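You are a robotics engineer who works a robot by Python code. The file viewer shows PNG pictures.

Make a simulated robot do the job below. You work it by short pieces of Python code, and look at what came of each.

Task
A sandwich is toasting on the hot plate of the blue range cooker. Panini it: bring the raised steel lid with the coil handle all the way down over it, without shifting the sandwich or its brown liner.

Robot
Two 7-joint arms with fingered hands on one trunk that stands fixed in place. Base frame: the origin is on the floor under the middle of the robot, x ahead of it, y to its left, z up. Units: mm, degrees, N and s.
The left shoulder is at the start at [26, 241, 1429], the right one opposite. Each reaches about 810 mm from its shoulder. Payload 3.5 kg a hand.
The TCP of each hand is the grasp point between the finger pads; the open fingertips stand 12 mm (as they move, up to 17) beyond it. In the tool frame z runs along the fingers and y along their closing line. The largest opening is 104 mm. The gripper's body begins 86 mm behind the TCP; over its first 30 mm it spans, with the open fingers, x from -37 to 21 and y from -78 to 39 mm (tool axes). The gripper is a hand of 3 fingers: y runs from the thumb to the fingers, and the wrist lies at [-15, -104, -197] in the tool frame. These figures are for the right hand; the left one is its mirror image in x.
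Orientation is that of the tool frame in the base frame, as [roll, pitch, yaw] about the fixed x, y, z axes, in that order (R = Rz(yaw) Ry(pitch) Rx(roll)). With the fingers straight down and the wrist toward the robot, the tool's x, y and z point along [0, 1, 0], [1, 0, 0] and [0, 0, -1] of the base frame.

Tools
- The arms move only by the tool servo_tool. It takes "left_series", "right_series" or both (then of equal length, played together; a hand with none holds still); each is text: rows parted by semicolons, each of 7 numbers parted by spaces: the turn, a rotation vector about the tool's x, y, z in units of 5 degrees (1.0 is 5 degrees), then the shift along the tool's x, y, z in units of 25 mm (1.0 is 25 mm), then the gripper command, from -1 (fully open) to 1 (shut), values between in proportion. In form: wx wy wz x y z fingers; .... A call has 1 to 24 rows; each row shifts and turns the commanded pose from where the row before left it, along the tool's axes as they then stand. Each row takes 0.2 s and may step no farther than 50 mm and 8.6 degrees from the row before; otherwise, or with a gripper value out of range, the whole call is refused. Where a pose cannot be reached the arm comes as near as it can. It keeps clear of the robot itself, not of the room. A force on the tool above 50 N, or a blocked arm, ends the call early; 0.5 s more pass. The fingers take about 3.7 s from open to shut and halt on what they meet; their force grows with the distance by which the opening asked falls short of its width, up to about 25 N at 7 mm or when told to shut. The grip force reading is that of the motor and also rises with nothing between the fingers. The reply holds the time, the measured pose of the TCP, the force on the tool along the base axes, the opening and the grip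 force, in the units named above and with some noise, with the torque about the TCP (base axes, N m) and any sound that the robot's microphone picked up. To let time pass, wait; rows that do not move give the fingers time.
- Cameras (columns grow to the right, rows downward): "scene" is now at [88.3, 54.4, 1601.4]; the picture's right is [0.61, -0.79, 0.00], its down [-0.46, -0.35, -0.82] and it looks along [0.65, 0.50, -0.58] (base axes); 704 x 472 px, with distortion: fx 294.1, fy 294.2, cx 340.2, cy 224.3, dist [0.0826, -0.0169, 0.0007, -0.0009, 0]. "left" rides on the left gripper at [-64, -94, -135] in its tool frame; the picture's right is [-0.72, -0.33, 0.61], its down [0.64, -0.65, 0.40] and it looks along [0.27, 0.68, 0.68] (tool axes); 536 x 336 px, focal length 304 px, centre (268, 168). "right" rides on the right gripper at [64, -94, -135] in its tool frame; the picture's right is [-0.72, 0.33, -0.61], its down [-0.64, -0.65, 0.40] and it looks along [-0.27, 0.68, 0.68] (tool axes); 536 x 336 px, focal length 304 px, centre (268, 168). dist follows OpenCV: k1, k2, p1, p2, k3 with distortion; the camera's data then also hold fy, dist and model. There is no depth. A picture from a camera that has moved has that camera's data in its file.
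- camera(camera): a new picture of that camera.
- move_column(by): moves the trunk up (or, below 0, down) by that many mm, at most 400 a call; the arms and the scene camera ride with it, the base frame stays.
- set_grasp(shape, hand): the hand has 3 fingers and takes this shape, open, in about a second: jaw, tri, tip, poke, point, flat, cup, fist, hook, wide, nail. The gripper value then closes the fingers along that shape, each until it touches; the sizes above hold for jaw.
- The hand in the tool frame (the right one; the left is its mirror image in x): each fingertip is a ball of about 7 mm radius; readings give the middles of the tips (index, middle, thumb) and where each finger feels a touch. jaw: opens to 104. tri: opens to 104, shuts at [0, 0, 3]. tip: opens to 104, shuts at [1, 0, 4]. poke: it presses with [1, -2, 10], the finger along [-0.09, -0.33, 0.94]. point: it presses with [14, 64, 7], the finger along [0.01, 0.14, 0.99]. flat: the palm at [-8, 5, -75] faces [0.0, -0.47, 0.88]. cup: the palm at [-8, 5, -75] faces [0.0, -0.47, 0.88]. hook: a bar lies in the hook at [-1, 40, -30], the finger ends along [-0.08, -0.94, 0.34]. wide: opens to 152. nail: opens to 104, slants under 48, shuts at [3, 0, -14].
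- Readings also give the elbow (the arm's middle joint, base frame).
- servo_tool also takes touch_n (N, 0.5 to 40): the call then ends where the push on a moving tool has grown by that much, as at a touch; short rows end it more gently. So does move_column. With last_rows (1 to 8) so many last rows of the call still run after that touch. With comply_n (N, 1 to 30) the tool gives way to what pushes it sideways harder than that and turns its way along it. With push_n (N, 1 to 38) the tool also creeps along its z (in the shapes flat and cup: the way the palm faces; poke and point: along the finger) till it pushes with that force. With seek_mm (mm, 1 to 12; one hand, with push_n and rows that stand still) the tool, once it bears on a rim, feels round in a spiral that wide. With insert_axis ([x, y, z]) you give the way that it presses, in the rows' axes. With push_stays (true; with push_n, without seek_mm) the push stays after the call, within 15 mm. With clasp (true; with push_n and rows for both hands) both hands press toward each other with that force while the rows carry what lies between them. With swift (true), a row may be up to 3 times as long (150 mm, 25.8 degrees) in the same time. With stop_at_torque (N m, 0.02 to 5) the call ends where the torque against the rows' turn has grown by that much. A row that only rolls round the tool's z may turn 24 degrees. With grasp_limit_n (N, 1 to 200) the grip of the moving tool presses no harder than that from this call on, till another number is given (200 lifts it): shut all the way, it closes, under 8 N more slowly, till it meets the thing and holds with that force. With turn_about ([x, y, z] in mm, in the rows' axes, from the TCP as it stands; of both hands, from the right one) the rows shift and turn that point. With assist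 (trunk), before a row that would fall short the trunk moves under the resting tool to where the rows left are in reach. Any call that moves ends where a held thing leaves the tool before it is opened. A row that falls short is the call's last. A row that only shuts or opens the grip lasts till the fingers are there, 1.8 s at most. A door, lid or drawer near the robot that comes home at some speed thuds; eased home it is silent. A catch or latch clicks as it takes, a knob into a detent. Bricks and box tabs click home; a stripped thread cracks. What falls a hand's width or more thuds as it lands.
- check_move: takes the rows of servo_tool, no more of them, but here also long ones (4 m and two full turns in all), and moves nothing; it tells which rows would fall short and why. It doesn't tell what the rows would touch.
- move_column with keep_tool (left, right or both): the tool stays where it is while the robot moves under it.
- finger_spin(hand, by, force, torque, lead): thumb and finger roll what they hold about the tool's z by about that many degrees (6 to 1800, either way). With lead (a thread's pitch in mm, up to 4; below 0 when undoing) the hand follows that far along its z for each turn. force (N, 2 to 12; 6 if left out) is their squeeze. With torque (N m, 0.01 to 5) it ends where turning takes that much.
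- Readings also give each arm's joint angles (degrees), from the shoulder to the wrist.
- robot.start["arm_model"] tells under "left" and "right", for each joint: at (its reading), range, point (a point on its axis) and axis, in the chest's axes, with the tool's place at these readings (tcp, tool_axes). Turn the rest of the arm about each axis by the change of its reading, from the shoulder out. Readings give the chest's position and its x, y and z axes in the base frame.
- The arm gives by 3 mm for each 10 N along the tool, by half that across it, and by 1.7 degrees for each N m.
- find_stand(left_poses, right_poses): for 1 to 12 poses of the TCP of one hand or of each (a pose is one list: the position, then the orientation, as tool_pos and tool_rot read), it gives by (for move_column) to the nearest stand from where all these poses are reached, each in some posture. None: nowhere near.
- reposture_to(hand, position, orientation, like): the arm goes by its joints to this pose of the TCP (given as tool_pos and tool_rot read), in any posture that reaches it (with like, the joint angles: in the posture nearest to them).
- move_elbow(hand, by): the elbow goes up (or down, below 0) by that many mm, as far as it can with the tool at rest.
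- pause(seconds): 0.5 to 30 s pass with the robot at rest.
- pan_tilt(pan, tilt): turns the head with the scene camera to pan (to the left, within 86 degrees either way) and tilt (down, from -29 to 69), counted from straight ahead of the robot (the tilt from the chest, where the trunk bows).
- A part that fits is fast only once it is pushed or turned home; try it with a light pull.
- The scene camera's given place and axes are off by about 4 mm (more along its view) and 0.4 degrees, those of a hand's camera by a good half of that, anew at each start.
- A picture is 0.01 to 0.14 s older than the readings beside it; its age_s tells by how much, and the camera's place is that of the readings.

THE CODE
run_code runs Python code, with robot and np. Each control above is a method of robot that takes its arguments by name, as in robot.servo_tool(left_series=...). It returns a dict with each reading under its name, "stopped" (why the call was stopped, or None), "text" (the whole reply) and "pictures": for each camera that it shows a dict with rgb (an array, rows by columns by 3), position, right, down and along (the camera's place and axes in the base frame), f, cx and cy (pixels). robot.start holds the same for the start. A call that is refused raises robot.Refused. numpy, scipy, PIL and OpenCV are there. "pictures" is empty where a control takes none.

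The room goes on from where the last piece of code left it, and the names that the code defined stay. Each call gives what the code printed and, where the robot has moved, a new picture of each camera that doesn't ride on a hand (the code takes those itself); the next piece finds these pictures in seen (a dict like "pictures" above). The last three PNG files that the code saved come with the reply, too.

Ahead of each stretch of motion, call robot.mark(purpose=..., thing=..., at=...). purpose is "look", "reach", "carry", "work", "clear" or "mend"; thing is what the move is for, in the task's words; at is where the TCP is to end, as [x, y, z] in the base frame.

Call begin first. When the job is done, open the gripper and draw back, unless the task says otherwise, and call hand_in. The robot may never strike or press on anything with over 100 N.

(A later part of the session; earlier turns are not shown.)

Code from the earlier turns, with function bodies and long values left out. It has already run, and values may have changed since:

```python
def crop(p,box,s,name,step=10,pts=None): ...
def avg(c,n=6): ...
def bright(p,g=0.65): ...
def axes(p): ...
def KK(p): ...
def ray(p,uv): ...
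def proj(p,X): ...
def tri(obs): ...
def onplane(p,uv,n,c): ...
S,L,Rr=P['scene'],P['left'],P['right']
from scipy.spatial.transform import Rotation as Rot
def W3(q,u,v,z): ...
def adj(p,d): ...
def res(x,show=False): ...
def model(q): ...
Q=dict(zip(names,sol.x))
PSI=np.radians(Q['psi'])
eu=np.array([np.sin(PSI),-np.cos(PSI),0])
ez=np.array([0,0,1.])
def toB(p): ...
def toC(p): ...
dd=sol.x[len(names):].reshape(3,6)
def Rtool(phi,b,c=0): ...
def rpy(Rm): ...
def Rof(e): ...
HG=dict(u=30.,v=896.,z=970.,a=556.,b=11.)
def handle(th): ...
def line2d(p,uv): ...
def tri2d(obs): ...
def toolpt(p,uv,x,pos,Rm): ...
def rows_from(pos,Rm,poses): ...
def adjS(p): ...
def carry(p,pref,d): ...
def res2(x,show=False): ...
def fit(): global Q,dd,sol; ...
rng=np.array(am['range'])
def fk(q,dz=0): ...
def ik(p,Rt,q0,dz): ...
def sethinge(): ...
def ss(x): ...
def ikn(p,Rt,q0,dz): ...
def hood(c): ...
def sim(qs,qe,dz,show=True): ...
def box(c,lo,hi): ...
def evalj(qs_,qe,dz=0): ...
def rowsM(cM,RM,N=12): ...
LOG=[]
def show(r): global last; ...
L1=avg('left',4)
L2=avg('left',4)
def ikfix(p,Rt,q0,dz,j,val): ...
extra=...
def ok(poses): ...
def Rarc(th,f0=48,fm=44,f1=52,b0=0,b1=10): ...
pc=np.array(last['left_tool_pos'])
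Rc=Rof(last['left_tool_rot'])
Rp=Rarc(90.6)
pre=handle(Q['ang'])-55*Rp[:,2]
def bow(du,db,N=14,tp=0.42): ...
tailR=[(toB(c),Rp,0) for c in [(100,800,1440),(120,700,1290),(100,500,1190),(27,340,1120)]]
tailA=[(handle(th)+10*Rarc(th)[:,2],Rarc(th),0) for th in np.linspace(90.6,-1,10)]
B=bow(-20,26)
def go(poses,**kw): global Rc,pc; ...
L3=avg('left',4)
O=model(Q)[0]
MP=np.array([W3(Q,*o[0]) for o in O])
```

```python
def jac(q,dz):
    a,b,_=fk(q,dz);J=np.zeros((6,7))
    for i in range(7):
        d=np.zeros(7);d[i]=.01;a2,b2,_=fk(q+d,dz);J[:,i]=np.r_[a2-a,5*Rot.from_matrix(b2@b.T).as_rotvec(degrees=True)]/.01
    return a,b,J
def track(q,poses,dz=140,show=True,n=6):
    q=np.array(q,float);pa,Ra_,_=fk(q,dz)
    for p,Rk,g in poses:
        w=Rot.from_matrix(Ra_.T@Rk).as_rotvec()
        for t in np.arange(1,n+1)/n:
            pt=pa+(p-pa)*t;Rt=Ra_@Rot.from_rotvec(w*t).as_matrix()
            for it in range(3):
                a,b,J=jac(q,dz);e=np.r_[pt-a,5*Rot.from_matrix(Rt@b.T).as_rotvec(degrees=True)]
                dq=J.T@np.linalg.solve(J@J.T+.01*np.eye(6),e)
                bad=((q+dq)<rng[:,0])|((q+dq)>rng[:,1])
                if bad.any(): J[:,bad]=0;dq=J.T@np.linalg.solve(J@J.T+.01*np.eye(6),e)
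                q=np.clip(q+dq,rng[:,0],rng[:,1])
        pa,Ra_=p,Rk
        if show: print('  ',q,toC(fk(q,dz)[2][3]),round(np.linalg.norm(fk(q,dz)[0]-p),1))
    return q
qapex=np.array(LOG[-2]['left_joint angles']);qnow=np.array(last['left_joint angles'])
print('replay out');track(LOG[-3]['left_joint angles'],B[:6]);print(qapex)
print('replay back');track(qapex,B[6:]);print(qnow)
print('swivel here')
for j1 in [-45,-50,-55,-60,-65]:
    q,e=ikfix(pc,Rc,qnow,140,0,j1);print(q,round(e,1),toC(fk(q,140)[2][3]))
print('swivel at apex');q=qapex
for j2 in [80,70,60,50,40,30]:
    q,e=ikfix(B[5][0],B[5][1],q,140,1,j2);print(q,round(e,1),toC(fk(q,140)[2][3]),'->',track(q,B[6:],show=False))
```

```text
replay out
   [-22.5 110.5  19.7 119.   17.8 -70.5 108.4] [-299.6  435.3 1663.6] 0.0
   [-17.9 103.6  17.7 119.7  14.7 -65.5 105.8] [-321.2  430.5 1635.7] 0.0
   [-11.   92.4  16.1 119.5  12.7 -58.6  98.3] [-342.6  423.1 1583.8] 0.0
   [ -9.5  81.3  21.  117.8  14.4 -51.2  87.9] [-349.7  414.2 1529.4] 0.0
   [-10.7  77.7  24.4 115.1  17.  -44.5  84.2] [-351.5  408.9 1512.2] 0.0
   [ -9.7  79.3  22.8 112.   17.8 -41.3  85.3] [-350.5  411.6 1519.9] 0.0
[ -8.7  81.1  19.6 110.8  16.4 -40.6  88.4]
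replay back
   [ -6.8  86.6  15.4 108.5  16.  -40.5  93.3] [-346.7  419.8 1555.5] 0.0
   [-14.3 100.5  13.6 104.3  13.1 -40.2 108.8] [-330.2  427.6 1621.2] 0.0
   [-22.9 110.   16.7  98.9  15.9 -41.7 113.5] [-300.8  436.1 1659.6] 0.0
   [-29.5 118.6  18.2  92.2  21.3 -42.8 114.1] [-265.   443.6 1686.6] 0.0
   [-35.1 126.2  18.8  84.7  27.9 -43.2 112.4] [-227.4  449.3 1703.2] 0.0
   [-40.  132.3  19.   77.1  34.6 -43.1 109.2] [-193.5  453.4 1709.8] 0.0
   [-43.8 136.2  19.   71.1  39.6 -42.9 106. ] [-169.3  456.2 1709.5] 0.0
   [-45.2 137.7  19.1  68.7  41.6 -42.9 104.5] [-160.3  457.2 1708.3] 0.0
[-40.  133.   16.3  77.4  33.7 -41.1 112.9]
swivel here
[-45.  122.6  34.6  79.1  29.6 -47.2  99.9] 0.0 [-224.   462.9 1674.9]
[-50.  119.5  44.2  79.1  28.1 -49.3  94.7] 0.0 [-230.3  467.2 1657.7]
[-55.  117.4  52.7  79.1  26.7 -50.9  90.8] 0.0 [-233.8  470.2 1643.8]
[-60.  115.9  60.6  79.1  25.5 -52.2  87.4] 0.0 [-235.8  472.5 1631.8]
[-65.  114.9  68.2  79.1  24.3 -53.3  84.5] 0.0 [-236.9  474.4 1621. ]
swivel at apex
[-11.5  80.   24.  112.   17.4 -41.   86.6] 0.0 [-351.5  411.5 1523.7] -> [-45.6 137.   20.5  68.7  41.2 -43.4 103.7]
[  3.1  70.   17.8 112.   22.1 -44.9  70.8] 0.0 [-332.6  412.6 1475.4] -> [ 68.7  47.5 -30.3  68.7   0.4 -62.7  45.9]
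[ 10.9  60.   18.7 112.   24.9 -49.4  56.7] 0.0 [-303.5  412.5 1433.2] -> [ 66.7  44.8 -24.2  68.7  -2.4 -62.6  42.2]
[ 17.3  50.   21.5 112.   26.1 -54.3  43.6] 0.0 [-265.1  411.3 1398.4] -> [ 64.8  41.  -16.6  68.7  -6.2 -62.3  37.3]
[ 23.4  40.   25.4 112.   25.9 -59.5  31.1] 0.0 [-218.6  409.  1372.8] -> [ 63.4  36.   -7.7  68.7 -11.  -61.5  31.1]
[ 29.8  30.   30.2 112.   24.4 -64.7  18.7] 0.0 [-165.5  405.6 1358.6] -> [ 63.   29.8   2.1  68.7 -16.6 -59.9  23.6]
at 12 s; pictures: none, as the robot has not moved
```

```python
robot.mark(purpose="mend",thing="left elbow off the hood, on the way to the coil handle",at=[float(x) for x in pc])
show(robot.move_elbow(hand='left',by=-50))
pc=np.array(last['left_tool_pos']);Rc=Rof(last['left_tool_rot']);qnow=np.array(last['left_joint angles'])
def line(pa,Ra_,pb,Rb,N,g=0,g0=None):
    w=Rot.from_matrix(Ra_.T@Rb).as_rotvec()
    return [(pa+(pb-pa)*ss(i/N),Ra_@Rot.from_rotvec(w*ss(i/N)).as_matrix(),g if g0 is None else g0+(g-g0)*i/N) for i in range(1,N+1)]
for c,b in [((-3,744,1550),32),((-20,780,1560),32),((-40,780,1560),32),((-30,760,1560),28),((-60,760,1560),24),((-80,750,1560),16)]:
    q=track(qnow,line(pc,Rc,toB(c),Rtool(46,b),8),show=False);print(c,b,q,toC(fk(q,140)[2][3]))
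```

```text
t: 13.1
left_tool_pos: [620.6, 591.9, 1562.6]
left_tool_rot: [137.5, 4.9, 130.9]
left_contact_force: [0.6, 0.2, 0.5]
left_moment: [-0.03, 0.0, 0.01]
left_grip_width: 51.9
left_grip_force: 0.0
left_shape: jaw
left_fingertips: [[-6.4, 32.9, 4.2], [11.0, 33.6, 4.1], [-0.4, -33.4, 2.8]]
left_joint angles: [-50.3, 121.5, 42.0, 77.5, 29.2, -48.5, 95.9]
left_elbow: [168.2, 485.9, 1661.7]
the left forearm leant on something, up to 9 N
trunk travel left (down, up): [-662.0, 92.0]
chest position: [1.3, 0.0, 1567.5]
head pan, tilt: [37.7, 8.0]
stops so far: 1
stopped None C pos [  20.6  857.4 1562.6] C force [0.3 0.6 0.5] C elbow [-224.5  462.6 1661.7]
(-3, 744, 1550) 32 [-37.6  85.5  45.7 112.1  14.9 -40.6  95.6] [-355.9  411.7 1554.4]
(-20, 780, 1560) 32 [-37.1  87.8  45.8 102.7  19.8 -33.2  91.6] [-350.5  416.9 1563.9]
(-40, 780, 1560) 32 [-35.2  83.8  47.  102.8  24.5 -32.   83.4] [-359.3  408.  1548.1]
(-30, 760, 1560) 28 [-34.1  84.1  46.5 109.3  21.3 -41.8  85.1] [-358.3  409.1 1549.4]
(-60, 760, 1560) 24 [-31.7  79.7  48.4 110.5  24.8 -45.3  75.4] [-365.6  399.6 1531.5]
(-80, 750, 1560) 16 [-29.3  78.4  48.5 114.8  23.1 -55.8  70.7] [-366.3  397.7 1525.6]
at 13 s; pictures: scene
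```

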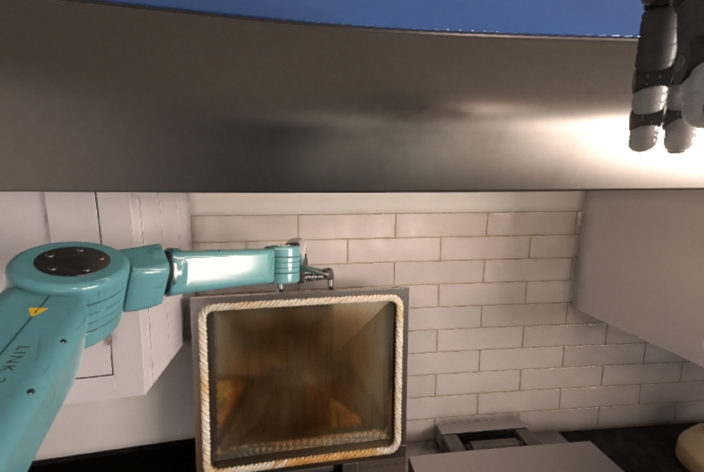

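```python
DZ=138
def swivel(q,drop,dz=138):
    q=np.array(q,float);p,Rt,Jt=fk(q,dz);z0=Jt[3][2];out=[];nprev=None
    for i in range(400):
        a,b,J=jac(q,dz);n=np.linalg.svd(J)[2][-1]
        if fk(q+.1*n,dz)[2][3][2]>fk(q,dz)[2][3][2]: n=-n
        q=q+n+np.linalg.pinv(J)@np.r_[p-a,5*Rot.from_matrix(Rt@b.T).as_rotvec(degrees=True)]
        if i%20==0: out.append(q[:3].round().tolist())
        if (q<rng[:,0]).any() or (q>rng[:,1]).any() or fk(q,dz)[2][3][2]<z0-drop: break
    return q,out
for c,b in [((-3,744,1550),32),((-20,780,1560),32),((-30,770,1560),32),((-40,780,1560),32),((-60,760,1560),24)]:
    Rv=Rtool(46,b);q=track(qnow,line(pc,Rc,toB(c),Rv,8),DZ,show=False);q2,o=swivel(q,170)
    q3=track(q2,line(toB(c),Rv,pre,Rp,8),DZ,show=False);print(c,b,q,o,q2,'\n   ->',q3,toC(fk(q3,DZ)[2][3]))
track(q3,[(handle(th)+10*Rarc(th)[:,2],Rarc(th),0) for th in np.linspace(90.6,-1,19)],DZ)
```

```text
(-3, 744, 1550) 32 [-37.3  85.6  45.7 112.1  15.4 -40.7  95.1] [[-37.0, 86.0, 45.0], [-22.0, 84.0, 32.0], [-8.0, 80.0, 21.0], [4.0, 72.0, 17.0], [12.0, 61.0, 18.0], [18.0, 50.0, 21.0]] [ 22.1  44.2  23.  112.1  25.3 -59.1  36.5] 
   -> [ 64.2  38.2 -11.6  68.5  -8.8 -62.   33.6] [-119.7  477.7 1483.9]
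(-20, 780, 1560) 32 [-36.8  87.8  45.8 102.7  20.3 -33.3  91. ] [[-36.0, 88.0, 45.0], [-22.0, 87.0, 32.0], [-7.0, 85.0, 19.0], [6.0, 78.0, 13.0], [13.0, 69.0, 14.0], [20.0, 58.0, 17.0], [26.0, 47.0, 22.0]] [ 29.3  42.7  24.8 102.7  29.5 -57.8  25.9] 
   -> [ 63.6  35.4  -6.8  68.5 -11.5 -61.5  30.1] [-108.4  474.6 1478.6]
(-30, 770, 1560) 32 [-35.1  84.1  46.8 105.4  22.9 -34.7  85.6] [[-34.0, 84.0, 46.0], [-20.0, 82.0, 34.0], [-5.0, 77.0, 24.0], [6.0, 69.0, 21.0], [15.0, 59.0, 22.0], [22.0, 49.0, 25.0], [30.0, 38.0, 30.0]] [ 31.9  35.7  31.1 105.4  28.8 -63.5  17.2] 
   -> [ 63.3  31.    0.1  68.5 -15.5 -60.4  24.9] [ -90.6  469.5 1472.7]
(-40, 780, 1560) 32 [-34.9  83.8  47.  102.7  25.1 -32.2  82.9] [[-34.0, 84.0, 46.0], [-19.0, 82.0, 34.0], [-5.0, 77.0, 25.0], [6.0, 69.0, 22.0], [15.0, 59.0, 23.0], [23.0, 49.0, 26.0], [31.0, 39.0, 31.0], [37.0, 31.0, 36.0], [37.0, 31.0, 36.0], [37.0, 31.0, 36.0], [37.0, 31.0, 36.0], [37.0, 31.0, 36.0], [37.0, 31.0, 36.0], [37.0, 31.0, 36.0], [37.0, 31.0, 36.0], [37.0, 31.0, 36.0], [37.0, 31.0, 36.0], [37.0, 31.0, 36.0], [37.0, 31.0, 36.0], [37.0, 31.0, 36.0]] [ 36.8  31.2  35.4 102.7  28.5 -66.    8.3] 
   -> [ 63.6  26.8   6.6  68.5 -19.3 -59.   19.9] [ -72.7  463.8 1469.5]
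(-60, 760, 1560) 24 [-31.3  79.8  48.4 110.5  25.2 -45.5  75. ] [[-31.0, 80.0, 48.0], [-16.0, 76.0, 37.0], [-2.0, 70.0, 29.0], [10.0, 61.0, 27.0], [19.0, 50.0, 28.0], [28.0, 40.0, 31.0], [36.0, 30.0, 36.0], [36.0, 30.0, 36.0], [36.0, 30.0, 36.0], [36.0, 30.0, 36.0], [36.0, 30.0, 36.0], [36.0, 30.0, 36.0], [36.0, 30.0, 36.0], [36.0, 30.0, 36.0], [36.0, 30.0, 36.0], [36.0, 30.0, 36.0], [36.0, 30.0, 36.0], [36.0, 30.0, 36.0], [36.0, 30.0, 36.0], [36.0, 30.0, 36.0]] [ 35.4  30.2  35.6 110.5  20.3 -72.4   9. ] 
   -> [ 63.7  26.4   7.2  68.5 -19.6 -58.9  19.4] [ -71.1  463.3 1469.3]
   [ 66.6  27.4   6.6  50.8 -23.  -44.5  25.1] [ -72.4  468.2 1483.3] 0.0
   [ 55.1  25.7   8.8  72.9 -20.7 -55.9  22.9] [ -80.7  449.9 1432.2] 0.0
   [ 46.6  23.5  10.   89.2 -21.1 -64.   22.3] [ -87.4  429.2 1395.3] 0.0
   [ 39.2  20.9  10.4 102.7 -22.8 -70.1  22.2] [ -93.2  405.7 1364.6] 0.0
   [ 32.1  17.9   9.7 114.1 -25.8 -74.4  22.6] [ -99.3  378.4 1337.3] 0.0
   [ 24.8  14.6   8.  123.9 -30.  -77.   23.6] [-106.9  346.2 1312.7] 0.0
   [ 16.9  11.1   4.9 131.8 -35.7 -77.6  25.6] [-117.9  307.9 1291. ] 0.0
   [  8.1   7.6   0.6 137.5 -43.  -75.9  29.3] [-134.   263.1 1274.3] 0.0
   [ -1.2   4.4  -4.7 140.8 -51.5 -72.9  34.7] [-154.3  215.1 1265.5] 0.0
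   [-10.8   1.9 -10.3 141.3 -61.3 -68.9  42.9] [-179.4  167.9 1266.2] 0.0
   [-19.5   0.6 -15.4 139.  -71.5 -65.5  53.8] [-205.1  128.6 1275. ] 0.0
   [-26.4   0.5 -19.2 134.7 -80.1 -63.7  65.7] [-228.   102.5 1286.8] 0.0
   [-30.9   1.2 -22.  128.8 -86.4 -63.3  77.6] [-245.6   88.6 1297. ] 0.0
   [-33.2   2.3 -23.9 121.4 -90.8 -63.6  89. ] [-256.6   83.9 1302.8] 0.0
   [-33.5   3.2 -25.3 112.7 -93.9 -64.1  99.9] [-260.5   85.8 1303.7] 0.0
   [-31.9   3.7 -26.6 102.4 -96.3 -64.8 110.5] [-257.    92.3 1299.8] 0.0
   [-28.5   3.6 -27.8  90.1 -98.5 -65.7 121.1] [-245.2  102.6 1292. ] 0.0
   [ -23.2    2.5  -29.2   75.  -100.8  -67.2  132.2] [-222.5  116.4 1281.6] 0.0
   [ -15.    -0.3  -30.8   54.2 -103.4  -70.1  145.2] [-182.1  134.8 1270.6] 0.0
at 13 s; pictures: none, as the robot has not moved
```

```python
cv=(-40,770,1560);Rv=Rtool(46,31)
ps=line(pc,Rc,toB(cv),Rv,7);track(qnow,ps,DZ)
robot.mark(purpose="mend",thing="left elbow down and away from the hood, on the way to the coil handle",at=[float(x) for x in toB(cv)])
r=go(ps)
if r['stopped'] is None and r['left_joint angles'][1]<88:
    show(robot.move_elbow(hand='left',by=-160))
qnow=np.array(last['left_joint angles'])
track(qnow,line(pc,Rc,pre,Rp,9),DZ)
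```

```text
[-47.8 118.6  42.2  80.9  27.7 -48.7  95.9] [-236.8  464.6 1657.6] 0.0
   [-45.1 113.3  42.3  86.2  25.  -47.6  96.3] [-262.2  458.9 1647. ] 0.0
   [-41.6 105.9  42.6  92.4  22.3 -45.6  95.4] [-293.7  449.  1627.6] 0.0
   [-38.   97.7  43.3  98.1  20.9 -42.5  92.6] [-323.3  435.8 1600.6] 0.0
   [-35.3  90.   44.7 102.3  21.7 -39.2  88. ] [-345.1  421.5 1571.4] 0.0
   [-34.2  84.5  46.5 104.9  23.7 -36.6  83.6] [-357.5  410.  1549.1] 0.0
   [-34.1  82.5  47.5 105.8  24.8 -35.5  81.7] [-361.6  405.2 1540.8] 0.0
max step 5.2 22.6
t: 14.9
left_tool_pos: [513.5, 571.9, 1560.7]
left_tool_rot: [131.3, 21.5, 112.5]
left_contact_force: [0.9, -0.1, 0.4]
left_moment: [-0.01, 0.04, 0.01]
left_grip_width: 51.9
left_grip_force: 0.1
left_shape: jaw
left_fingertips: [[-6.4, 32.9, 4.2], [11.0, 33.6, 4.1], [-0.4, -33.4, 2.8]]
left_joint angles: [-33.1, 82.9, 45.4, 105.7, 24.0, -35.9, 82.4]
left_elbow: [27.2, 538.8, 1542.9]
left joints allow a turn about the tool's z of: [20.0, -170.0]
trunk travel left (down, up): [-662.0, 92.0]
chest position: [1.6, -0.2, 1567.5]
head pan, tilt: [37.7, 8.0]
stops so far: 1
stopped None C pos [ -41.   767.5 1560.7] C force [0.7 0.6 0.4] C elbow [-361.6  400.4 1542.9]
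measured-commanded [-1.  -2.5  0.7] [0.3 0.1 0.2]
t: 17.1
left_tool_pos: [514.1, 571.5, 1561.2]
left_tool_rot: [131.5, 21.6, 112.5]
left_contact_force: [0.0, -0.1, -0.2]
left_moment: [-0.03, 0.04, 0.01]
left_grip_width: 51.9
left_grip_force: 0.0
left_shape: jaw
left_fingertips: [[-6.4, 32.9, 4.2], [11.0, 33.6, 4.1], [-0.4, -33.4, 2.8]]
left_joint angles: [25.8, 42.7, 28.3, 105.4, 30.4, -59.8, 24.8]
left_elbow: [138.6, 456.3, 1388.7]
trunk travel left (down, up): [-662.0, 92.0]
chest position: [0.9, 1.0, 1567.4]
head pan, tilt: [37.7, 8.0]
stops so far: 1
stopped None C pos [ -40.3  767.7 1561.2] C force [ 0.1 -0.1 -0.2] C elbow [-224.5  420.7 1388.7]
   [ 27.2  43.2  27.6 105.1  29.4 -60.2  25.3] [-222.9  423.  1389.4] 0.0
   [ 30.2  43.6  23.8 103.2  25.3 -60.9  26.4] [-215.8  430.1 1396.4] 0.0
   [ 35.   43.7  18.3  99.9  19.5 -61.9  27.5] [-203.9  439.9 1406.8] 0.0
   [ 41.   43.1  12.   95.2  12.9 -62.9  28.3] [-187.1  450.4 1419.5] 0.0
   [ 47.3  41.6   5.9  89.4   6.  -63.5  28.7] [-166.8  459.8 1433.7] 0.0
   [ 53.4  39.6   0.7  82.7  -0.5 -63.4  28.9] [-145.7  466.9 1448.6] 0.0
   [ 58.6  37.6  -3.3  76.   -6.1 -62.7  29.4] [-126.9  471.5 1462.9] 0.0
   [ 62.2  36.   -5.9  70.7 -10.  -61.9  29.9] [-113.6  474.  1474.1] 0.0
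   [ 63.6  35.4  -6.8  68.5 -11.5 -61.5  30.2] [-108.5  474.7 1478.7] 0.0
at 17 s; pictures: scene
```

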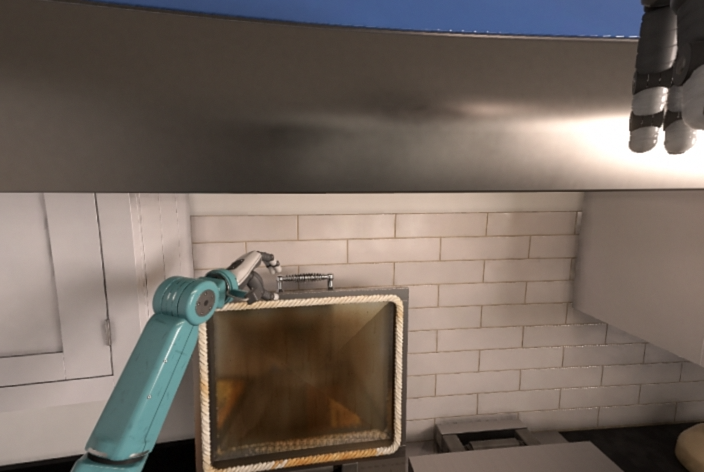

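```python
pc=np.array(last['left_tool_pos']);Rc=Rof(last['left_tool_rot'])
robot.mark(purpose="reach",thing="coil handle of the raised steel lid",at=[float(x) for x in handle(Q['ang'])])
r=go(line(pc,Rc,pre,Rp,8))
L4=avg('left',4)
crop(bright(L4,0.8),(190,110,536,336),4,'a.png',step=10,pts=proj(carry(L4,L,dd[1]),[MP[20]+(MP[21]-MP[20])*k for k in (0,.25,.5,.75,1)]))
```

```text
max step 5.7 23.6
t: 19.2
left_tool_pos: [639.7, 599.7, 1564.3]
left_tool_rot: [137.9, 0.3, 134.9]
left_contact_force: [-0.4, 0.2, -0.3]
left_moment: [-0.01, 0.01, 0.0]
left_grip_width: 51.9
left_grip_force: 0.2
left_shape: jaw
left_fingertips: [[-6.4, 32.9, 4.2], [11.0, 33.6, 4.1], [-0.4, -33.4, 2.8]]
left_joint angles: [63.3, 34.6, -6.6, 66.7, -12.3, -60.0, 30.5]
left_elbow: [255.6, 409.5, 1480.9]
left joints allow a turn about the tool's z of: [80.0, -50.0]
trunk travel left (down, up): [-662.0, 92.0]
chest position: [1.0, 0.9, 1567.3]
head pan, tilt: [37.7, 8.0]
stops so far: 1
stopped None C pos [  28.6  876.4 1564.3] C force [-0.4 -0.1 -0.3] C elbow [-108.6  470.3 1480.9]
measured-commanded [ 0.9 -0.3 -1. ] [ 0.1 -0.3 -0.1]
at 19 s; pictures: scene, a.png
```

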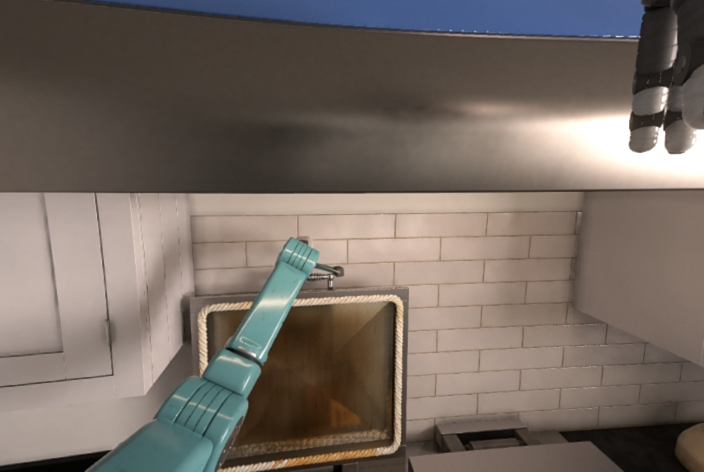

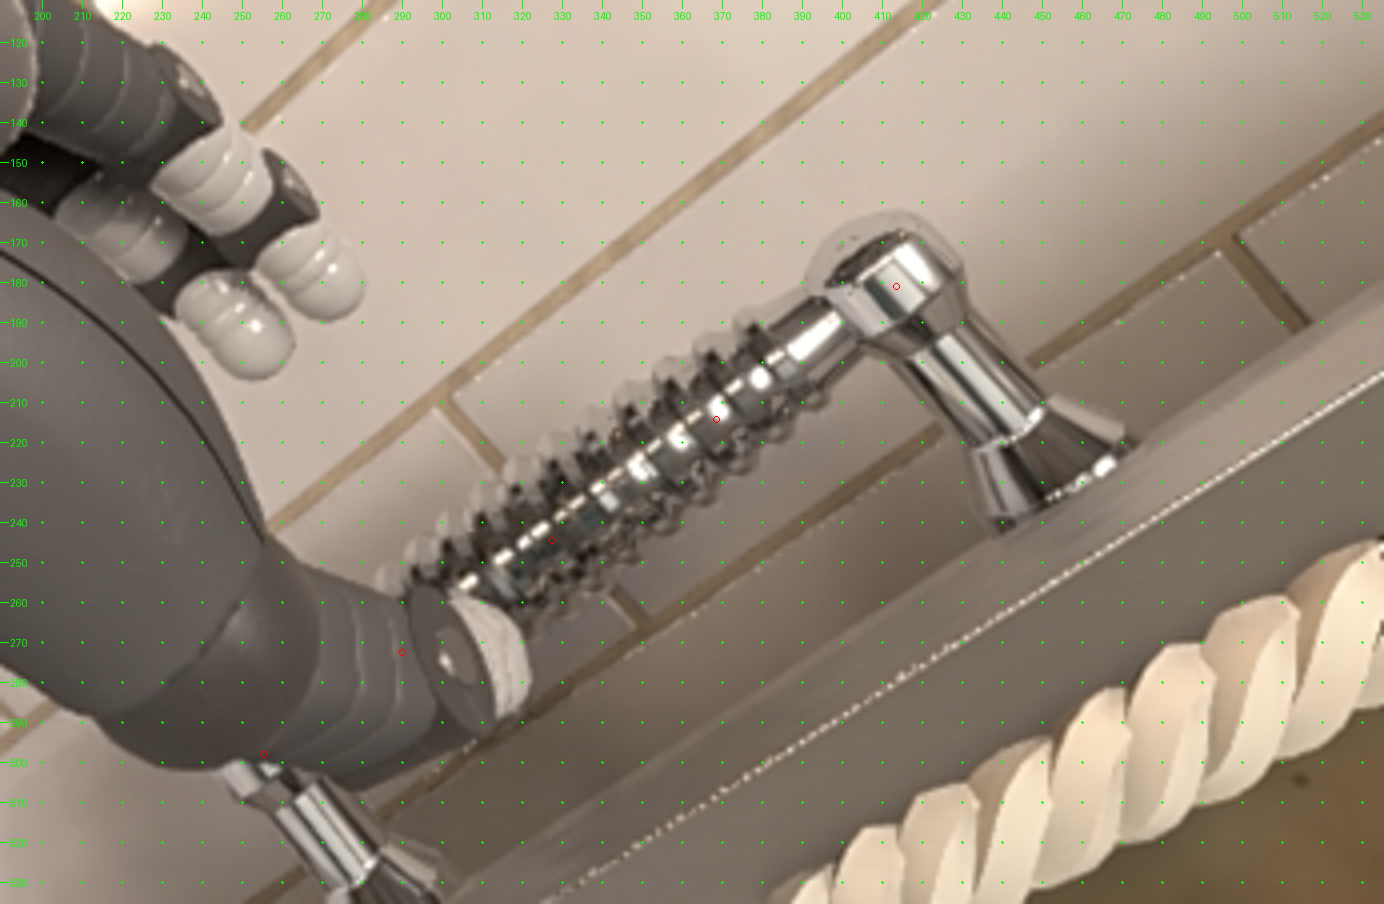

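```python
extra+=[(1,L4,21,(411.7,180.4),.8),(1,L3,21,(409,175.2),1.0)]
fit();sethinge()
pm=np.array(last['left_tool_pos']);Rm=Rof(last['left_tool_rot']);L4a=carry(L4,L,dd[1])
for nm,uv,x in [('PIP',(237,131),-16),('DIP',(262,156),-14),('tip',(271,180.5),-6.5),('thumbIP',(301,274),-10),('thumbMP',(250,272),-3)]:
    print(nm,toolpt(L4a,uv,x,pm,Rm),toolpt(L4,uv,x,pm,Rm))
print(proj(L4a,pm+np.array(last['left_fingertips'])@Rm.T),proj(L4,pm+np.array(last['left_fingertips'])@Rm.T))
print('wall',toC(tri([(carry(L2,L,dd[1]),(383.5,110.5)),(carry(L1,L,dd[1]),(274.5,93)),(carry(L3,L,dd[1]),(428.5,108))])[0]))
g=handle(Q['ang'])+10*Rp[:,2]
print('lid edge in tool frame at grasp',Rp.T@(W3(Q,HG['u'],Q['vt'],Q['zt'])-g))
O=model(Q)[0];MP=np.array([W3(Q,*o[0]) for o in O]);print((MP[20]+MP[21])/2,handle(Q['ang']),Q['psi'],np.degrees(PSI))
```

```text
{'psi': (44.9, 0.2), 'u2': (325.2, 2.7), 'W': (577.2, 3.8), 'vF': (367.8, 2.8), 'vB': (870.8, 5.9), 'zT': (988.1, 5.3), 'zB': (929.1, 4.9), 'z0': (916.6, 7.8), 'hs': (70.8, 0.6), 'vh': (339.7, 2.7), 'zh': (972.0, 5.5), 'zb': (964.6, 5.2), 'u1': (316.5, 3.3), 'vt': (872.0, 3.9), 'zt': (1496.8, 1.9), 'ang': (90.5, 0.5), 'lu0': (35.7, 2.5), 'lu1': (259.8, 3.0), 'lv0': (485.5, 4.0), 'lv1': (788.1, 7.6), 'su': (158.5, 2.7), 'sv': (699.1, 6.7), 'sz': (953.2, 9.1), 'pu0': (-196.9, 3.8), 'pu1': (263.9, 3.0), 'pv0': (453.8, 3.9), 'ku': (459.2, 9.3), 'kv': (940.0, 16.1), 'kz': (982.4, 16.0), 'vFt': (396.2, 2.8), 'vb': (379.4, 2.9)}
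[[2.26, 0.48, -2.18, -0.02, -0.21, -0.15], [-2.02, 1.76, 2.85, 0.02, 0.29, -0.24], [-0.59, -0.96, -0.41, -0.01, 0.21, -0.04]]
0 [ 291.5  249.8 1648.7] [-0.5  0.2]
0 [ 292.4  267.4 1648.2] [-0.4  0.2]
0 [ 174.1  255.6 1649.2] [-0.6 -0.8]
0 [ 403.1   26.8 1672.9] [0.2 0.4]
0 [ 404.3    9.8 1671.5] [0.6 0.1]
0 20 [-0.5  0.1]
0 21 [0.4 0. ]
0 17 [ 0.1 -0.2]
1 20 [ 0. -0.]
1 21 [-0.6  0. ]
1 21 [-0.6  0.2]
1 16 [-0. -0.]
1 17 [ 2.  -0.6]
1 21 [0.7 0.1]
1 21 [-0.6 -0. ]
(array([868. , 993.8]), array([ 872. , 1496.8]), array([ 915.2, 1524.5]))
{'u': 27.9, 'v': 901.5, 'z': 962.8, 'a': 561.8, 'b': 9.2}
PIP [-16.   45.5 -36.1] [-16.   51.4 -31.4]
DIP [-14.   39.8 -13.6] [-14.   45.6  -8.3]
tip [-6.5 31.9  0.1] [-6.5 37.2  5.4]
thumbIP [-10.  -42.2 -24.9] [-10.  -38.2 -19. ]
thumbMP [ -3.  -41.5 -49.6] [ -3.  -37.9 -44.7]
[[274.1 181.9]
 [254.9 197.5]
 [309.3 277.9]] [[272.  184.4]
 [252.5 200.2]
 [306.3 283.2]]
wall [ 161.6  991.5 1539.8]
lid edge in tool frame at grasp [ -1.6 -50.7 -18.3]
[ 667.7  626.4 1524.5] [ 666.6  627.6 1524.5] 44.920941550782956 45.0233511751628
at 19 s; pictures: none, as the robot has not moved
```

```python
PSI=np.radians(Q['psi']);eu=np.array([np.sin(PSI),-np.cos(PSI),0]);ev=np.array([np.cos(PSI),np.sin(PSI),0]);Mw=np.array([eu,ev,ez]).T
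def gv(w): return 1-2*w/104.
TH0=Q['ang'];Rp=Rarc(TH0);DEP=9
g=handle(TH0)+DEP*Rp[:,2]
robot.mark(purpose="look",thing="steel lid and the sandwich",at=[float(x) for x in pc])
robot.pan_tilt(pan=40,tilt=47)
pc=np.array(last['left_tool_pos']);Rc=Rof(last['left_tool_rot'])
ps=line(pc,Rc,g+2*Rp[:,1],Rp,8);ps=[(p,Rk,gv(max(36,52-6*(i+1)))) for i,(p,Rk,_) in enumerate(ps)]
robot.mark(purpose="reach",thing="coil handle of the raised steel lid",at=[float(x) for x in g])
r=go(ps,touch_n=6)
def handpic(name='a.png',th=None):
    global Lx
    Lx=avg('left',3)
    pts=None if th is None else proj(carry(Lx,L,dd[1]),[handle(th)+eu*Q['hs']*k for k in (-1,-.5,0,.5,1)])
    crop(bright(Lx,0.8),(130,60,536,336),3,name,step=20,pts=pts)
handpic(th=TH0)
```

```text
max step 0.1 11.9
t: 23.9
left_tool_pos: [672.8, 633.3, 1518.8]
left_tool_rot: [138.1, 0.0, 134.9]
left_contact_force: [-0.3, -0.1, 0.5]
left_moment: [0.01, 0.0, 0.02]
left_grip_width: 37.7
left_grip_force: 0.0
left_shape: jaw
left_fingertips: [[-5.9, 26.2, 3.9], [11.2, 24.8, 3.0], [-0.5, -26.3, 4.0]]
left_joint angles: [68.9, 32.9, -8.2, 45.5, -16.6, -44.3, 34.4]
left_elbow: [267.7, 401.2, 1502.5]
left joints allow a turn about the tool's z of: [50.0, -30.0]
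trunk travel left (down, up): [-662.0, 92.0]
chest position: [1.1, 0.8, 1567.3]
head pan, tilt: [40.1, 47.0]
stops so far: 1
stopped None C pos [  26.7  923.6 1518.8] C force [-0.1 -0.3  0.5] C elbow [ -95.1  472.9 1502.5]
measured-commanded [-1.3  0.9 -0.4] [-0.1  0.  -0. ]
at 24 s; pictures: scene, a.png
```

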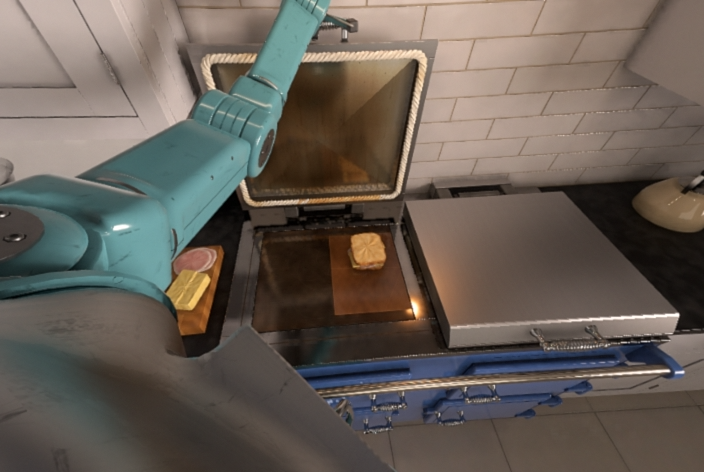

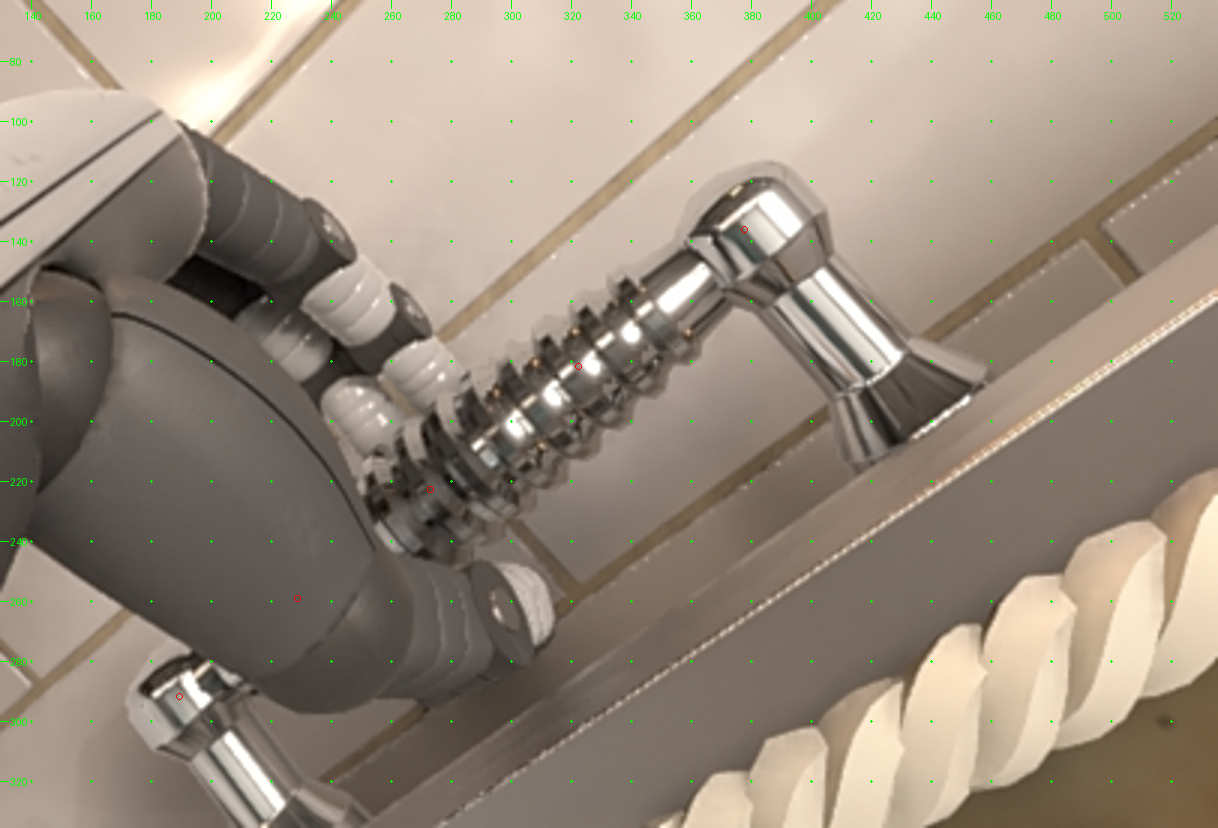

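```python
Lg=Lx;Sg=avg('scene',4)
extra+=[(1,Lg,21,(379.5,136.3),1.0),(1,Lg,20,(189.5,292.5),1.2)]
fit();sethinge();TH0=Q['ang'];g=handle(TH0)+DEP*Rp[:,2]
print('handle in tool',Rof(last['left_tool_rot']).T@(handle(TH0)-np.array(last['left_tool_pos'])))
GW=gv(14)
robot.mark(purpose="reach",thing="coil handle of the raised steel lid",at=[float(x) for x in g])
r=go(line(pc,Rc,g,Rp,6,g=GW))
handpic(th=TH0)
```

```text
{'psi': (44.9, 0.2), 'u2': (324.9, 2.6), 'W': (576.7, 3.7), 'vF': (367.3, 2.7), 'vB': (869.8, 5.6), 'zT': (988.3, 5.0), 'zB': (929.1, 4.3), 'z0': (917.2, 7.7), 'hs': (70.9, 0.6), 'vh': (339.1, 2.6), 'zh': (972.4, 5.3), 'zb': (965.0, 5.0), 'u1': (316.2, 3.3), 'vt': (871.5, 3.7), 'zt': (1496.7, 1.8), 'ang': (90.5, 0.5), 'lu0': (35.6, 2.4), 'lu1': (259.4, 3.0), 'lv0': (484.8, 4.0), 'lv1': (787.0, 7.4), 'su': (158.3, 2.6), 'sv': (698.3, 6.6), 'sz': (953.5, 9.0), 'pu0': (-196.7, 3.7), 'pu1': (263.5, 3.0), 'pv0': (453.1, 3.8), 'ku': (458.7, 9.2), 'kv': (938.8, 15.9), 'kz': (982.7, 15.8), 'vFt': (395.6, 2.7), 'vb': (378.8, 2.8)}
[[2.27, 0.4, -2.05, -0.02, -0.18, -0.13], [-1.74, 2.33, 3.16, -0.02, 0.35, -0.25], [-0.66, -0.96, -0.45, -0.02, 0.24, -0.03]]
0 [ 291.5  249.8 1648.7] [-0.5  0.2]
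0 [ 292.4  267.4 1648.2] [-0.4  0.2]
0 [ 174.1  255.6 1649.2] [-0.4 -0.7]
0 [ 403.1   26.8 1672.9] [0.2 0.4]
0 [ 404.3    9.8 1671.5] [0.6 0.1]
0 20 [-0.5  0. ]
0 21 [ 0.4 -0. ]
0 17 [ 0.2 -0.3]
1 20 [0.  0.1]
1 21 [-0.4  0.1]
1 21 [-0.5  0.2]
1 16 [0. 0.]
1 17 [ 1.9 -0.5]
1 21 [1.3 0.3]
1 21 [-0.1  0.1]
1 21 [-0.7 -0.2]
1 20 [ 0.1 -0.4]
(array([866.9, 994.2]), array([ 871.5, 1496.7]), array([ 915. , 1524.4]))
{'u': 27.9, 'v': 900.6, 'z': 963.1, 'a': 561.5, 'b': 9.4}
handle in tool [-1.3 -2.6 -9.9]
max step 0.0 0.5
t: 27.1
left_tool_pos: [673.1, 633.1, 1517.4]
left_tool_rot: [138.1, -0.1, 135.0]
left_contact_force: [1.1, 0.1, -3.0]
left_moment: [0.07, -0.07, -0.02]
left_grip_width: 14.9
left_grip_force: 4.3
left_shape: jaw
left_fingertips: [[-6.3, 11.4, 2.8], [11.1, 13.3, 2.8], [-0.4, -16.2, 3.1]]
left_touch: [[-6.2, 6.4, -2.2], -, [0.0, -13.0, -4.3]]
left_joint angles: [68.0, 33.0, -8.0, 46.8, -16.5, -44.8, 34.5]
left_elbow: [268.9, 402.1, 1498.2]
left joints allow a turn about the tool's z of: [50.0, -30.0]
trunk travel left (down, up): [-662.0, 92.0]
chest position: [2.2, 0.9, 1569.5]
head pan, tilt: [40.1, 47.0]
stops so far: 1
stopped None C pos [  27.   923.7 1517.4] C force [ 0.7  0.8 -3. ] C elbow [ -94.8  474.3 1498.2]
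measured-commanded [-0.9  2.6 -0.3] [-0.1  0.1  0.1]
at 27 s; pictures: scene, a.png
```

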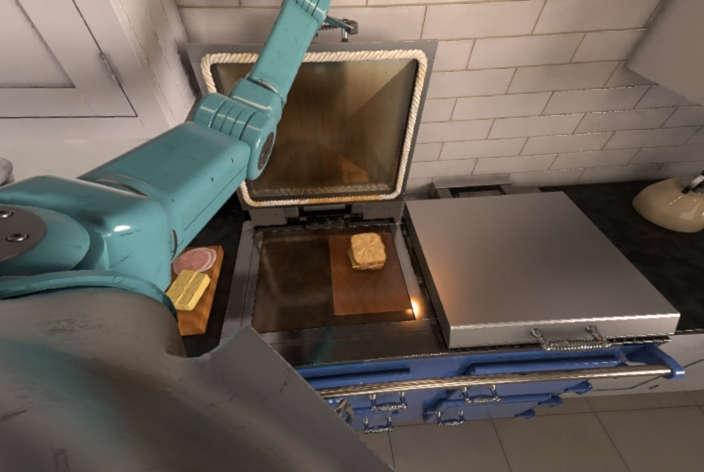

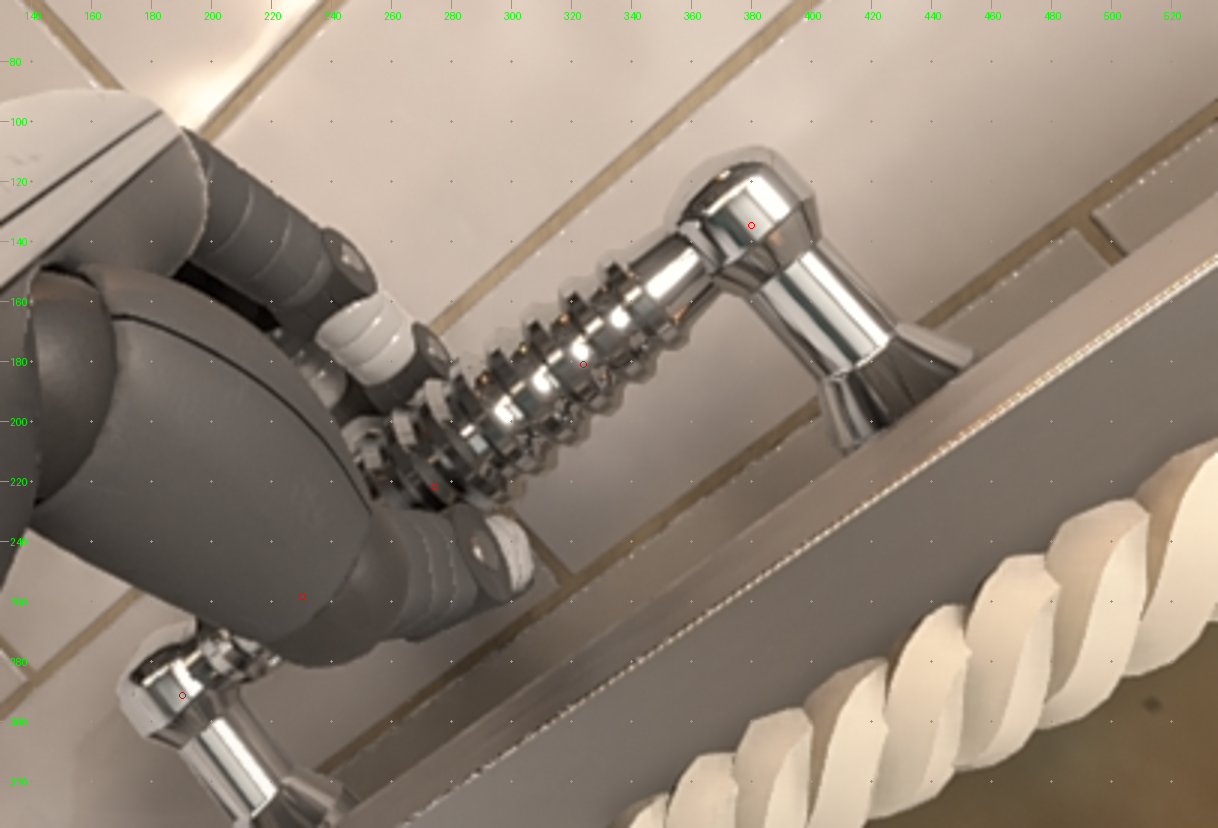

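```python
DEP=10.;YO=1.
def tcp(th,dr=0):
    Rk=Rarc(th);t=np.radians(th);return handle(th)+DEP*Rk[:,2]+YO*Rk[:,1]+dr*(-np.cos(t)*ev+np.sin(t)*ez),Rk
def arc(t0,t1,N,g,ramp=0.3):
    x=(np.arange(N)+.5)/N;v=np.minimum(1,np.minimum(x,1-x)/ramp);s=np.cumsum(v)/v.sum()
    return [(*tcp(t0+(t1-t0)*k),g) for k in s]
def frc(th):
    f=toC(last['left_contact_force']);t=np.radians(th+1);print('radial out',round(-np.cos(t)*f[1]+np.sin(t)*f[2],1),'tangent (opening)',round(np.sin(t)*f[1]+np.cos(t)*f[2],1))
pc=np.array(last['left_tool_pos']);Rc=Rof(last['left_tool_rot'])
print(toC(tcp(TH0)[0]),robot.check_move(left_series=rows_from(pc,Rc,arc(TH0,-1,24,GW)))['text'])
robot.mark(purpose="work",thing="steel lid with the coil handle",at=[float(x) for x in tcp(0)[0]])
r=go(arc(TH0,70,12,GW));frc(70)
handpic(th=70)
```

```text
[  27.9  922.5 1517.6] every row is in reach
left fingertips at the last pose, as now bent (base frame): [[274.0, 225.0, 963.0], [265.0, 239.0, 962.0], [255.0, 215.0, 946.0]]
max step 0.3 23.8
t: 30.0
left_tool_pos: [531.6, 492.5, 1492.1]
left_tool_rot: [135.6, 0.3, 134.7]
left_contact_force: [3.3, 2.2, -1.9]
left_moment: [0.04, -0.04, 0.04]
left_grip_width: 15.0
left_grip_force: 4.2
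left_shape: jaw
left_fingertips: [[-5.5, 13.8, 4.8], [10.6, 14.6, 4.4], [-0.4, -17.5, 3.6]]
left_touch: [[-6.8, 9.4, 1.8], [11.0, 9.7, 2.7], [0.8, -11.6, 1.8]]
left_joint angles: [30.6, 33.4, -1.5, 113.6, -19.4, -80.6, 38.6]
left_elbow: [173.2, 405.7, 1367.7]
left joints allow a turn about the tool's z of: [240.0, -180.0]
trunk travel left (down, up): [-662.0, 92.0]
chest position: [2.2, 0.7, 1569.4]
head pan, tilt: [40.1, 47.0]
stops so far: 1
stopped None C pos [  26.6  724.2 1492.1] C force [ 0.8  3.9 -1.9] C elbow [-165.   409.1 1367.7]
measured-commanded [-1.3 -0.9  4.7] [ 0.1 -0.3 -0.2]
radial out -3.1 tangent (opening) 3.1
at 30 s; pictures: scene, a.png
```

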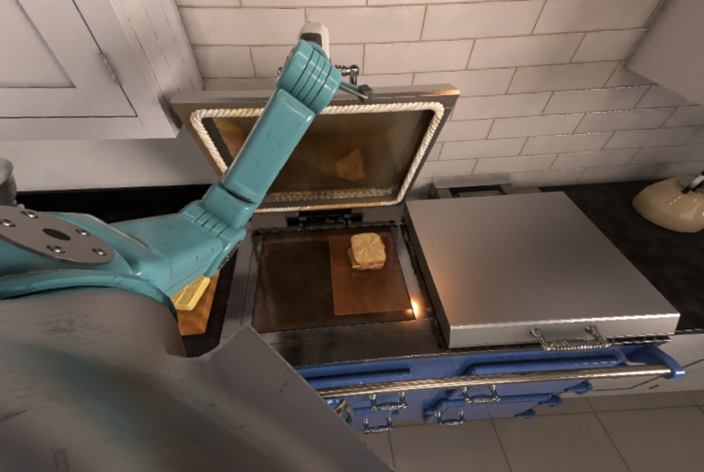

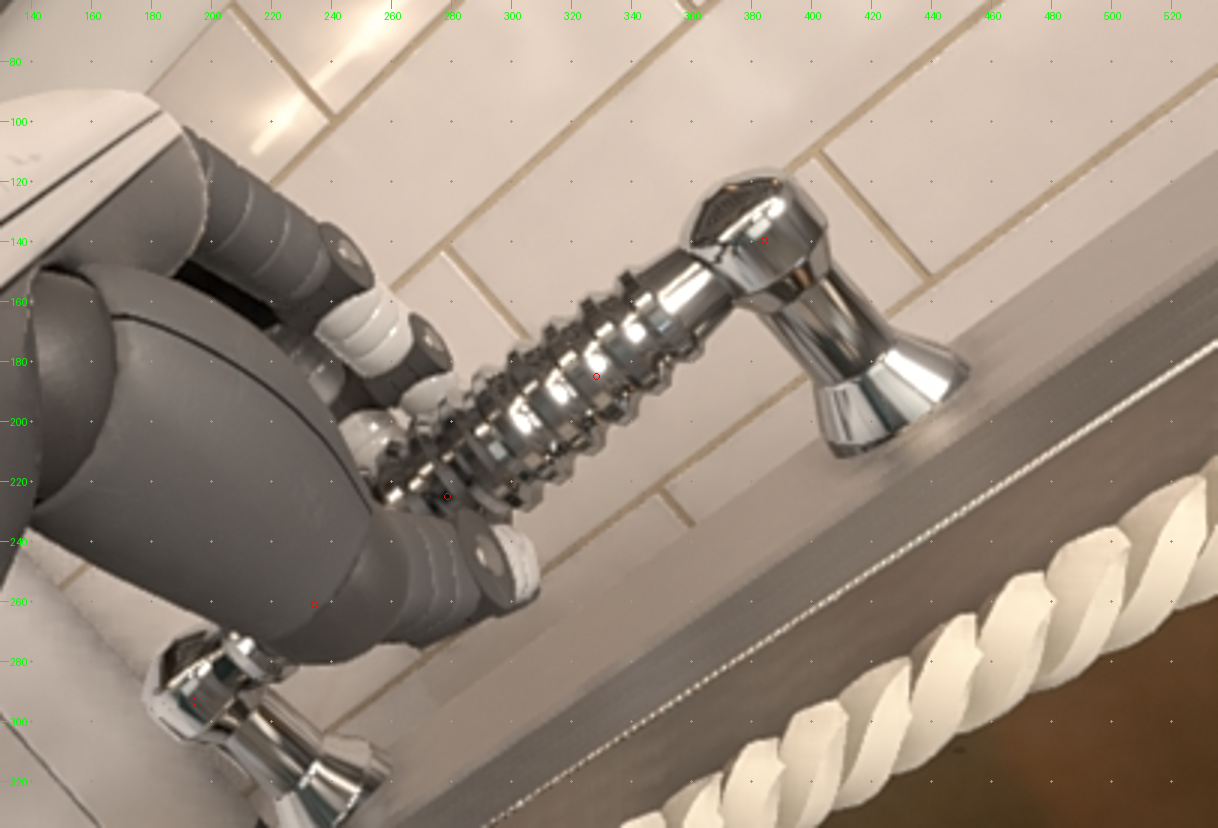

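```python
def blend(ps,th0,n=4):
    off=pc-tcp(th0)[0]
    return [(p+off*max(0,1-(i+1)/n),Rk,g) for i,(p,Rk,g) in enumerate(ps)]
DEP=11.
pc=np.array(last['left_tool_pos'])
print(robot.check_move(left_series=rows_from(pc,Rc,arc(70,-1,24,GW)))['text'])
q=track(last['left_joint angles'],[(*tcp(t),GW) for t in np.linspace(65,-1,14)],140)
```

```text
every row is in reach
left fingertips at the last pose, as now bent (base frame): [[278.0, 227.0, 958.0], [268.0, 241.0, 957.0], [257.0, 214.0, 938.0]]
   [ 23.7  31.6  -2.5 123.4 -24.3 -84.8  40.5] [-174.6  387.9 1342.7] 0.0
   [ 16.7  29.4  -5.2 131.3 -30.7 -87.7  42.6] [-185.6  361.  1322.9] 0.0
   [  9.5  27.1  -9.6 137.  -38.9 -89.   45.7] [-198.6  330.  1305.7] 0.0
   [  2.3  24.8 -15.2 140.2 -47.9 -89.2  49.7] [-213.   296.4 1293. ] 0.0
   [ -4.9  22.8 -21.5 140.6 -57.6 -88.3  55.5] [-229.9  262.2 1286. ] 0.0
   [-11.3  21.4 -27.5 138.3 -66.6 -87.2  63. ] [-246.7  231.4 1284.7] 0.0
   [-16.6  20.5 -32.3 134.  -73.4 -86.3  71.9] [-261.7  207.2 1287.4] 0.0
   [-20.3  19.9 -35.9 128.  -77.9 -85.4  81.4] [-272.6  190.  1291.2] 0.0
   [-22.5  19.2 -38.6 120.7 -80.6 -84.4  91.2] [-277.9  178.7 1293.8] 0.0
   [-23.2  18.3 -40.6 111.9 -82.3 -83.1 101.1] [-277.   171.6 1293.7] 0.0
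   [-22.3  16.8 -42.3 101.5 -83.5 -81.6 111. ] [-269.2  167.7 1290.6] 0.0
   [-20.   14.4 -43.7  89.1 -84.7 -80.  121.3] [-253.4  165.9 1284.6] 0.0
   [-16.1  10.9 -45.   73.8 -86.2 -78.6 132.2] [-226.9  165.7 1276.5] 0.0
   [ -9.6   5.1 -46.4  52.4 -88.1 -77.9 145.3] [-181.6  166.8 1268.5] 0.0
at 30 s; pictures: scene
```

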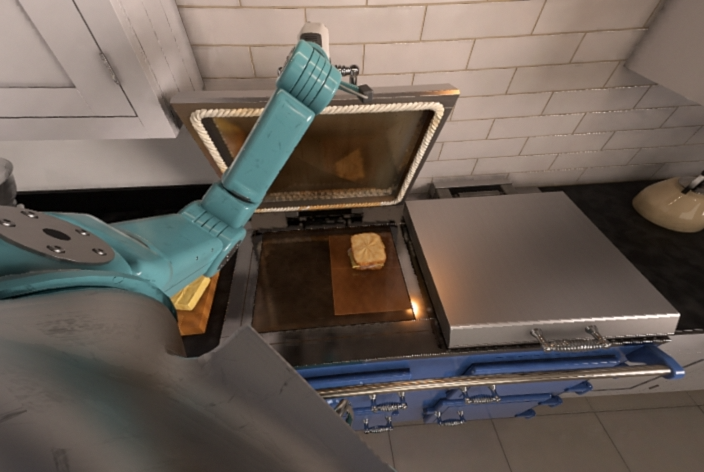

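```python
robot.mark(purpose="work",thing="steel lid with the coil handle",at=[float(x) for x in tcp(0)[0]])
r=go(blend(arc(70,40,17,GW,0.22),70,3));frc(40)
handpic(th=40)
```

```text
max step 0.3 22.1
t: 34.0
left_tool_pos: [363.2, 322.1, 1323.5]
left_tool_rot: [134.1, 0.2, 134.7]
left_contact_force: [1.5, 2.0, -2.6]
left_moment: [0.02, -0.04, -0.01]
left_grip_width: 14.6
left_grip_force: 1.9
left_shape: jaw
left_fingertips: [[-5.9, 13.0, 4.2], [10.4, 13.4, 3.3], [-0.3, -16.4, 2.7]]
left_touch: [[-5.6, 9.4, -1.0], -, [0.3, -11.8, -3.6]]
left_joint angles: [-10.8, 21.9, -27.4, 138.2, -65.2, -87.8, 62.6]
left_elbow: [-9.4, 341.1, 1282.9]
left joints allow a turn about the tool's z of: [20.0, -50.0]
trunk travel left (down, up): [-662.0, 92.0]
chest position: [1.3, 0.1, 1567.5]
head pan, tilt: [40.1, 47.0]
stops so far: 1
stopped None C pos [  28.4  484.6 1323.5] C force [-0.4  2.5 -2.6] C elbow [-248.2  234.2 1282.9]
measured-commanded [ 0.5 -0.5 -0.7] [-0.  -0.2 -0.2]
radial out -3.6 tangent (opening) -0.3
at 34 s; pictures: scene, a.png
```

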